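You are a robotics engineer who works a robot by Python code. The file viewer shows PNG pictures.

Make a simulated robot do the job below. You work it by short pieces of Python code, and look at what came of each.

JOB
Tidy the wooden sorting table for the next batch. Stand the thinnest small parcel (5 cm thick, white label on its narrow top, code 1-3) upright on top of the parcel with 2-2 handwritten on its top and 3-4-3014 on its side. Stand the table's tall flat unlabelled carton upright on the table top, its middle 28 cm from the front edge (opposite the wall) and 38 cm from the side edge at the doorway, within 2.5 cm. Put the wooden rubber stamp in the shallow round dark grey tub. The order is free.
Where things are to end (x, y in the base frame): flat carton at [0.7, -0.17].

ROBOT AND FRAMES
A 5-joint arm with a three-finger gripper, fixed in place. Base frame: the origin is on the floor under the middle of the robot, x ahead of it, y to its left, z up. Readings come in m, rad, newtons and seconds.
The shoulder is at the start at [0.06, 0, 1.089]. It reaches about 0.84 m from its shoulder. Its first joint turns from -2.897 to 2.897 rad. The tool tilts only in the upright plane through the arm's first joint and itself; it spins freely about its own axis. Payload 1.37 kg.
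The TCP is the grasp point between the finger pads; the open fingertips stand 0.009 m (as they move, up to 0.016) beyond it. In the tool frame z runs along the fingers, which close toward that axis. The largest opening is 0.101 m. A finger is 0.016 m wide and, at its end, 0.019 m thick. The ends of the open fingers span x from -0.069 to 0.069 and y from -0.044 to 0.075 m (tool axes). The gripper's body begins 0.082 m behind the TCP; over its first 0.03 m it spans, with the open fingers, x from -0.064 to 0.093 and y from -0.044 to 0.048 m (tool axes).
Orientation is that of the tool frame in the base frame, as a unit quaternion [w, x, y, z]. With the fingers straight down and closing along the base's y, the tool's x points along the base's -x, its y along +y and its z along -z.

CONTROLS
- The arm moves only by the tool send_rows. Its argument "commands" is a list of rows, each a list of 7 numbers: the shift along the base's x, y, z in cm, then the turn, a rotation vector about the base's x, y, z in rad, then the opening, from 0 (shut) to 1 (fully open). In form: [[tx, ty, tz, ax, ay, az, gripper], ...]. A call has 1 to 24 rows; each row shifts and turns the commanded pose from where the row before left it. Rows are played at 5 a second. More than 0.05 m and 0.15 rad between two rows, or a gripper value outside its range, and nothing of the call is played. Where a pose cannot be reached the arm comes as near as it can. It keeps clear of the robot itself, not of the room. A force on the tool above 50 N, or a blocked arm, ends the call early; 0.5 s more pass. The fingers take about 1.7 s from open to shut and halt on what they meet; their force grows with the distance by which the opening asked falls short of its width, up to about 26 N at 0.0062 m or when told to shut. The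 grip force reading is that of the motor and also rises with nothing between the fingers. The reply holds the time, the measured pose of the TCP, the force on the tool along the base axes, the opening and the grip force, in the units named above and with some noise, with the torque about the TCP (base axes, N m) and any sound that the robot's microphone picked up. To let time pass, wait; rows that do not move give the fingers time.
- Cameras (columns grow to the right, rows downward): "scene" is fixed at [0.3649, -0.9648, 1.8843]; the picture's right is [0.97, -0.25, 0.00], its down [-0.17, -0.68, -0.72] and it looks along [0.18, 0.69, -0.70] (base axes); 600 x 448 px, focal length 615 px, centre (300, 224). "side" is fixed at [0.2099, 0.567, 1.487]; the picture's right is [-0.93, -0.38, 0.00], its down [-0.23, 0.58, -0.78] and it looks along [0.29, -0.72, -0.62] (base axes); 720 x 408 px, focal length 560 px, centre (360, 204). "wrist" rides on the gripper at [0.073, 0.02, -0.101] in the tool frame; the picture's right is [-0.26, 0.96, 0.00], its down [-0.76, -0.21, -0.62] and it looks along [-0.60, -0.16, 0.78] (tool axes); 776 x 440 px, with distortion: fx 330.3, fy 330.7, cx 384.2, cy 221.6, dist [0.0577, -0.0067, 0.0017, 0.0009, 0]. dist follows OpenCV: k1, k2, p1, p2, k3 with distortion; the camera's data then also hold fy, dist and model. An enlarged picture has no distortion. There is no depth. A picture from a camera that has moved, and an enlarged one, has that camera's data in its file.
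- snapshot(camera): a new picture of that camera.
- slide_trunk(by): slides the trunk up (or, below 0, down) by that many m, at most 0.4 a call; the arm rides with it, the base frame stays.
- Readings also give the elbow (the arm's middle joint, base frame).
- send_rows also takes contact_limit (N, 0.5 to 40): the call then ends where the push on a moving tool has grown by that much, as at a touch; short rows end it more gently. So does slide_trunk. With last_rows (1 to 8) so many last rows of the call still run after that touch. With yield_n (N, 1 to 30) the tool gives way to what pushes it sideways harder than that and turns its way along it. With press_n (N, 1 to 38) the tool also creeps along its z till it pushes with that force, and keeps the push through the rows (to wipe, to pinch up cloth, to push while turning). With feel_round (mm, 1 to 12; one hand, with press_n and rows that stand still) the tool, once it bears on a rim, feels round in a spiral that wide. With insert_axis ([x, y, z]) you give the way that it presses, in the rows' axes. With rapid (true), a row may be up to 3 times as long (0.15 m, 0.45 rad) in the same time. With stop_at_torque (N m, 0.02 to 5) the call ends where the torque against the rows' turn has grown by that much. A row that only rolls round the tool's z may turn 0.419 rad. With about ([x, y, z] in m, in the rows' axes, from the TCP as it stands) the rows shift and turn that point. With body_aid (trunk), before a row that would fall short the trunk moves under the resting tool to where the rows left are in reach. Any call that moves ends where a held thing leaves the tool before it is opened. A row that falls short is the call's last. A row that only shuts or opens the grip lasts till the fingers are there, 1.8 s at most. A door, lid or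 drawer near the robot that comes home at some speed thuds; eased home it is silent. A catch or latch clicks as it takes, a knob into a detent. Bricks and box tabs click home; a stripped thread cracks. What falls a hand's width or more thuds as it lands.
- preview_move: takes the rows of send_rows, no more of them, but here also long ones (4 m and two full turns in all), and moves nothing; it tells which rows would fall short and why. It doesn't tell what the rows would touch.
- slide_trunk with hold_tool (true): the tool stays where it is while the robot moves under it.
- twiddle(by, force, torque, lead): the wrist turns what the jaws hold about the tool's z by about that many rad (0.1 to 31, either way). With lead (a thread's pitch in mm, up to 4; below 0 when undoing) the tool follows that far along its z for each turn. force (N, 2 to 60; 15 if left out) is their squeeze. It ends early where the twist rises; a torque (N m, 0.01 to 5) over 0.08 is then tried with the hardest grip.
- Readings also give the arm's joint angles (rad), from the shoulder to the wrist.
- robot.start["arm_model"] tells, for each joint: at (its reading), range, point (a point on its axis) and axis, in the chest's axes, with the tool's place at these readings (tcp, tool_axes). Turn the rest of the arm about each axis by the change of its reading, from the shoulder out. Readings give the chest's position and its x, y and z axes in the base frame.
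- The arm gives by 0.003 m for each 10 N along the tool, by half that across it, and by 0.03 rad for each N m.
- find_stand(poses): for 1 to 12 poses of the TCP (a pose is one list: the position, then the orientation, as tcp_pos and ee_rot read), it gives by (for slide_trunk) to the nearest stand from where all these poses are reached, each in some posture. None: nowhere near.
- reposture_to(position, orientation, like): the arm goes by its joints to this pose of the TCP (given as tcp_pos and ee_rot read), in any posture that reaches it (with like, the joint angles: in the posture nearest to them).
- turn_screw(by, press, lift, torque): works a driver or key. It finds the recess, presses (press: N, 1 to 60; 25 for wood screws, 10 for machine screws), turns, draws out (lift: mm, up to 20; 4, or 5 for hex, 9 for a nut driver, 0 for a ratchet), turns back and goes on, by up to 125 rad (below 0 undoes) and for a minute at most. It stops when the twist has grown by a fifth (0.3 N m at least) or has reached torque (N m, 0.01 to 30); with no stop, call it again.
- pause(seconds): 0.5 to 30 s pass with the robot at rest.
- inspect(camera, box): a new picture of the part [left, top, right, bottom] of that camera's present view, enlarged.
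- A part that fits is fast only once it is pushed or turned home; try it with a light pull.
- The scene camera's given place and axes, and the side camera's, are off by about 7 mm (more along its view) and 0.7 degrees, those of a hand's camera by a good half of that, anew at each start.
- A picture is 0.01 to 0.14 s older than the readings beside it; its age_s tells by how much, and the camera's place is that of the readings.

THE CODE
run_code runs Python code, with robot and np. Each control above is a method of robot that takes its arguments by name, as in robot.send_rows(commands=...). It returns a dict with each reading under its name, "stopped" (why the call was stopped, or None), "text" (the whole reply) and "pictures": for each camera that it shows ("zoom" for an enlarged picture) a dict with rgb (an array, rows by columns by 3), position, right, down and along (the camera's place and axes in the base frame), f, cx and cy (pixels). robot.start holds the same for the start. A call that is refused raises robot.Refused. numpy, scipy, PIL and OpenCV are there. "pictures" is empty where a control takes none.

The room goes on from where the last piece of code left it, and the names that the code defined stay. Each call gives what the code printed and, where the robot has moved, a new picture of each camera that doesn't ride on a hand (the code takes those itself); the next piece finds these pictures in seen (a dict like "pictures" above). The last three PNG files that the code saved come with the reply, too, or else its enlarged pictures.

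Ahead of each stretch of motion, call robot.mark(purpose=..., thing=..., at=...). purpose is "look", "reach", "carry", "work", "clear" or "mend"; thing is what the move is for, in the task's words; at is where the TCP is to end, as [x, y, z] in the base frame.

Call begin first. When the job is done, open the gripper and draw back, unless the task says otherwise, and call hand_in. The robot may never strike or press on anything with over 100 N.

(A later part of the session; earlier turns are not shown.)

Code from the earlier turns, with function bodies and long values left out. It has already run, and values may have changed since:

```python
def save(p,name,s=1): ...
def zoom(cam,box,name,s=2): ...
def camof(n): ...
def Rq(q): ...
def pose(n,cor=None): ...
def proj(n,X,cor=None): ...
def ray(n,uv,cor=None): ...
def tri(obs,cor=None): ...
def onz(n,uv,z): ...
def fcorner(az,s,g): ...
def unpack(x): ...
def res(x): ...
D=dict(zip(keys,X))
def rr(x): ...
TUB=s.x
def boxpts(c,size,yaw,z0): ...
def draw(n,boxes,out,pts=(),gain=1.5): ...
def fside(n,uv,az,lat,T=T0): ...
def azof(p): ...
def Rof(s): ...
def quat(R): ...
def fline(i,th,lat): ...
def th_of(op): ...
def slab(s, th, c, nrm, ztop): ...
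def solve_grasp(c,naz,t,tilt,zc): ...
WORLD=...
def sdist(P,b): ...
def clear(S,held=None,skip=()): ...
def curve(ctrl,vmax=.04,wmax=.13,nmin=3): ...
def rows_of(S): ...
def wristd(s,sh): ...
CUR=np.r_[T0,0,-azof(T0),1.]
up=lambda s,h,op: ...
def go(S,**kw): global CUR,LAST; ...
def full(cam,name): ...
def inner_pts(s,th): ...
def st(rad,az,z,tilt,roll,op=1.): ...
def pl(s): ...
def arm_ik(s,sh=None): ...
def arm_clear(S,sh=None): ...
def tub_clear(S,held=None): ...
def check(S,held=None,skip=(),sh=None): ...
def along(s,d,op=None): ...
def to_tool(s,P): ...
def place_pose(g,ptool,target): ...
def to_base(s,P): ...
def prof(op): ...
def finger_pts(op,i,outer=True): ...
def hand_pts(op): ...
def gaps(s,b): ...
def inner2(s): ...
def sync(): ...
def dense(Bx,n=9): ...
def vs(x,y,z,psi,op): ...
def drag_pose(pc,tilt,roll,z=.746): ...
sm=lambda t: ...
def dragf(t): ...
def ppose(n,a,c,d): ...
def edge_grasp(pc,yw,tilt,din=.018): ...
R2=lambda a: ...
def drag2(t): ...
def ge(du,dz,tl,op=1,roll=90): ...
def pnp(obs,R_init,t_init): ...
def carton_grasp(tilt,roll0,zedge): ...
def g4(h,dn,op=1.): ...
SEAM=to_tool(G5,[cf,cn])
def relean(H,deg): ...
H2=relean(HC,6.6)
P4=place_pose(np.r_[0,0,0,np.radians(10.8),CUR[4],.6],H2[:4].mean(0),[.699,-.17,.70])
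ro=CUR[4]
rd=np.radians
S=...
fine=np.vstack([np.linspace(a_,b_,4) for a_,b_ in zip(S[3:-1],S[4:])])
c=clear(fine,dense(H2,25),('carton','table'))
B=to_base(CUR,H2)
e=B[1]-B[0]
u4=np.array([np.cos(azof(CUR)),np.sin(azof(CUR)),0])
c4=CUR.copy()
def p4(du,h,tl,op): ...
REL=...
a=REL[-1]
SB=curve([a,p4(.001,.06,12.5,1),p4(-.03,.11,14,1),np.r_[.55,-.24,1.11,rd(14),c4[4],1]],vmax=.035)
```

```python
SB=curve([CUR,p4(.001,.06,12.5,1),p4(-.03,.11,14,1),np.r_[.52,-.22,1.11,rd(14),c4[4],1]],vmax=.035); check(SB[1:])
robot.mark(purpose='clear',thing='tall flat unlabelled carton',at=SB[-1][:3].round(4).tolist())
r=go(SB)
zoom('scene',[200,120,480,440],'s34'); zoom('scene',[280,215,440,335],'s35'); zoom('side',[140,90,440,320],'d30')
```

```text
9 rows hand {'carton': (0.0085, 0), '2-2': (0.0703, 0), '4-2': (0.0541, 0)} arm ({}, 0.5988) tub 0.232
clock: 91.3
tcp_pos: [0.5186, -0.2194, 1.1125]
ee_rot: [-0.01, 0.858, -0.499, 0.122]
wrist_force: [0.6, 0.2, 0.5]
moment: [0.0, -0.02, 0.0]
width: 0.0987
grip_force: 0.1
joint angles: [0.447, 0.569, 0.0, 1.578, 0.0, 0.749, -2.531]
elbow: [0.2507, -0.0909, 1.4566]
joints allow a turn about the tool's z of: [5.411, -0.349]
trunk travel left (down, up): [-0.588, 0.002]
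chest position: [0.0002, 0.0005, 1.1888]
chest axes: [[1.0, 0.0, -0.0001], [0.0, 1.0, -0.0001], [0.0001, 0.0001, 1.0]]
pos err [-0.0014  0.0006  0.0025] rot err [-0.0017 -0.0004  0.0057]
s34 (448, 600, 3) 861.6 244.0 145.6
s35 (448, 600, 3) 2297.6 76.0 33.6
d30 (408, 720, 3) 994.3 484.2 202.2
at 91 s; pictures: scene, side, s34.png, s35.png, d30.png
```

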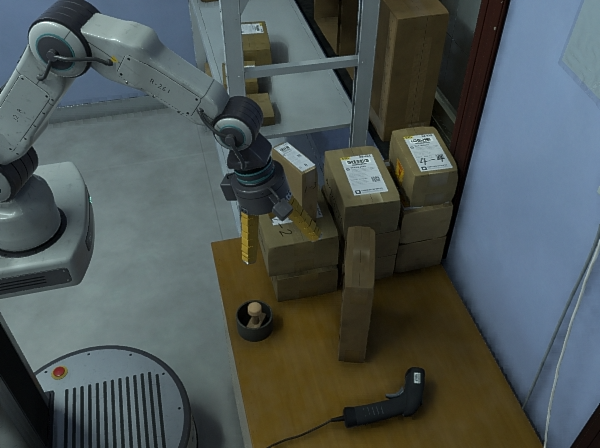

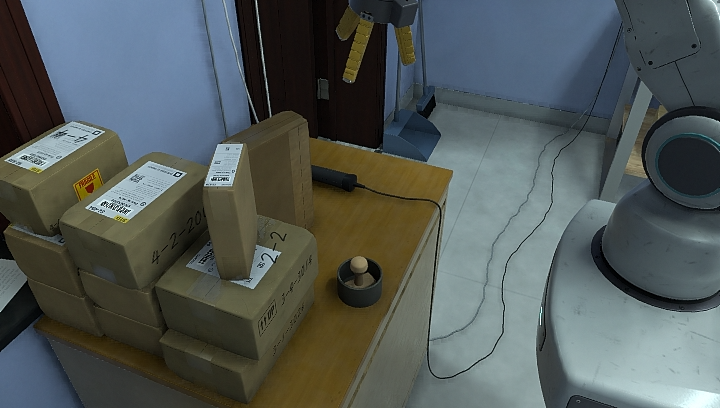

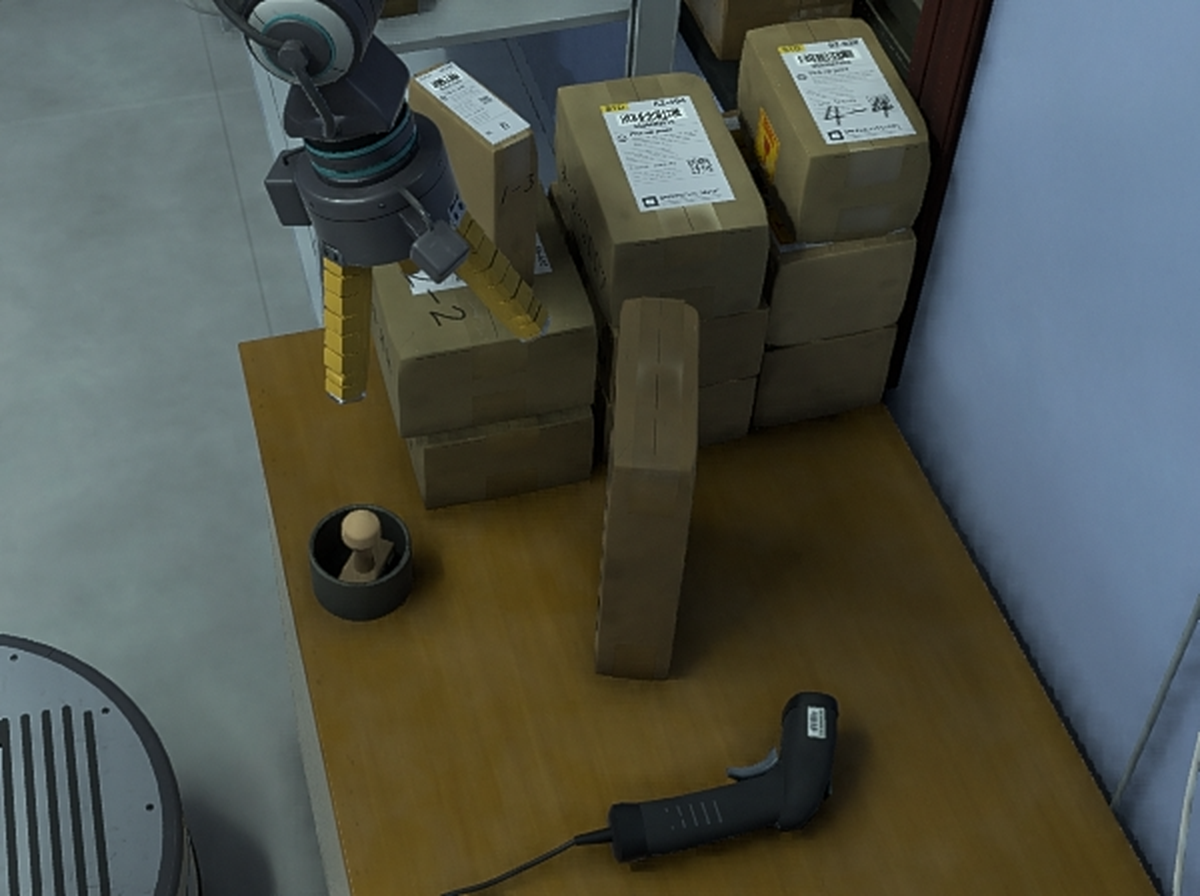

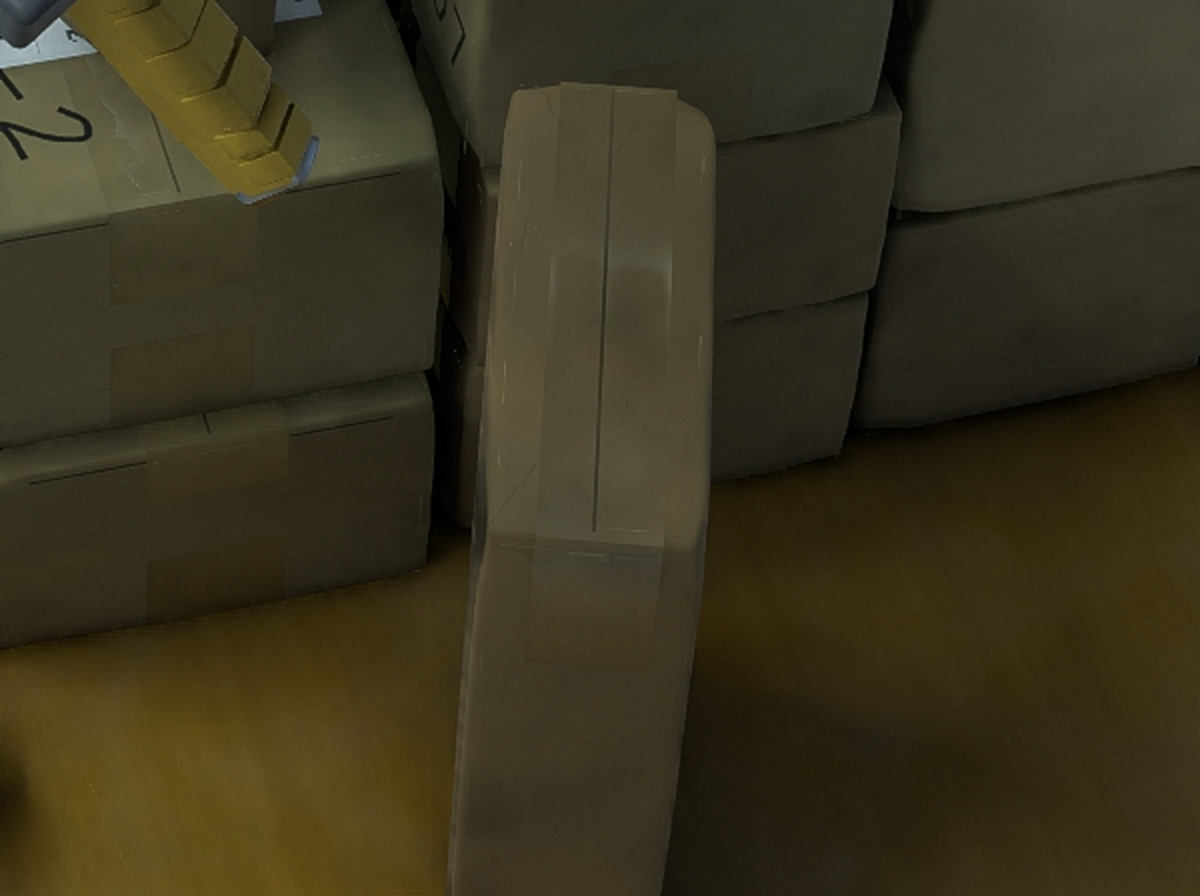

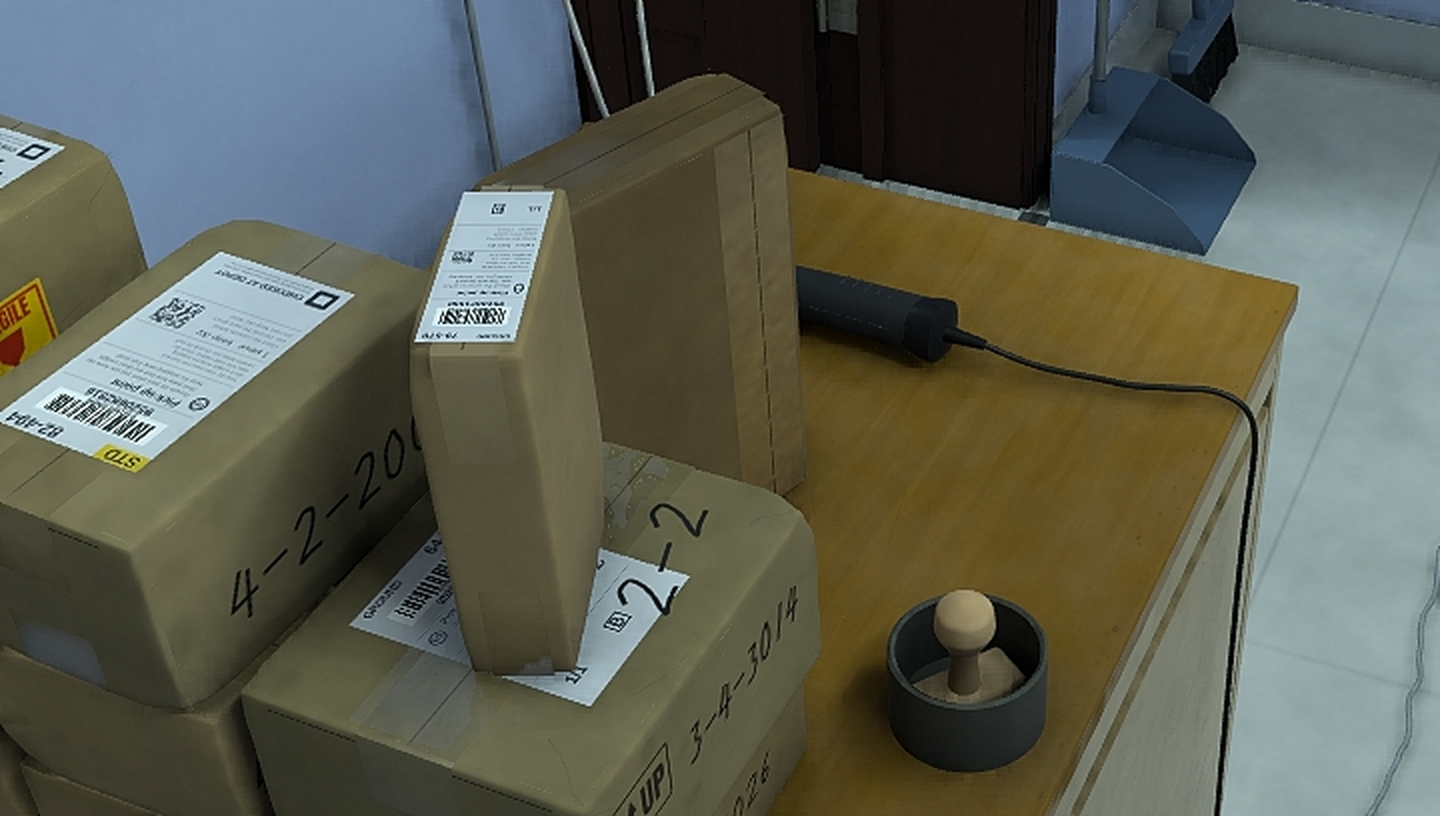

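```python
m=(onz('s35',(613,89),.965)+onz('s35',(594,531),.965))/2
print('carton middle',m.round(4),'from front',round(m[0]-D['Tfr'][0],4),'from side',round(m[1]-D['Tfr'][1],4),'seam end by two cameras',tri({'s35':(594,531),'d30':(738,85)}).round(4),onz('s35',(594,531),.965).round(4))
print('2-2',(onz('d30',(589,706),D['P1'][2])-D['P1']).round(4),'4-2',(onz('d30',(354,294),D['Q1'][2])-D['Q1']).round(4),'4-4',(onz('s34',(916,133),D['R3'][2])-D['R3']).round(4),'scanner',(onz('s34',(816,722),D['scan'][2])-D['scan']).round(4))
print('tub',((onz('d30',(886,655),.75)+onz('d30',(1049,653),.75))/2-TUB[:3]).round(4))
```

```text
carton middle [ 0.6979 -0.1699  0.965 ] from front 0.2791 from side 0.3805 seam end by two cameras [ 0.6717 -0.2449  0.9638] [ 0.6698 -0.2467  0.965 ]
2-2 [0.0006 0.0002 0.    ] 4-2 [ 0.001  -0.0007  0.    ] 4-4 [-0.      0.0006  0.    ] scanner [-0.0004  0.0007  0.    ]
tub [-0.0013  0.0034 -0.    ]
at 91 s; pictures: none, as the robot has not moved
```

Request:
hand_in()

```text
Handed in.
```

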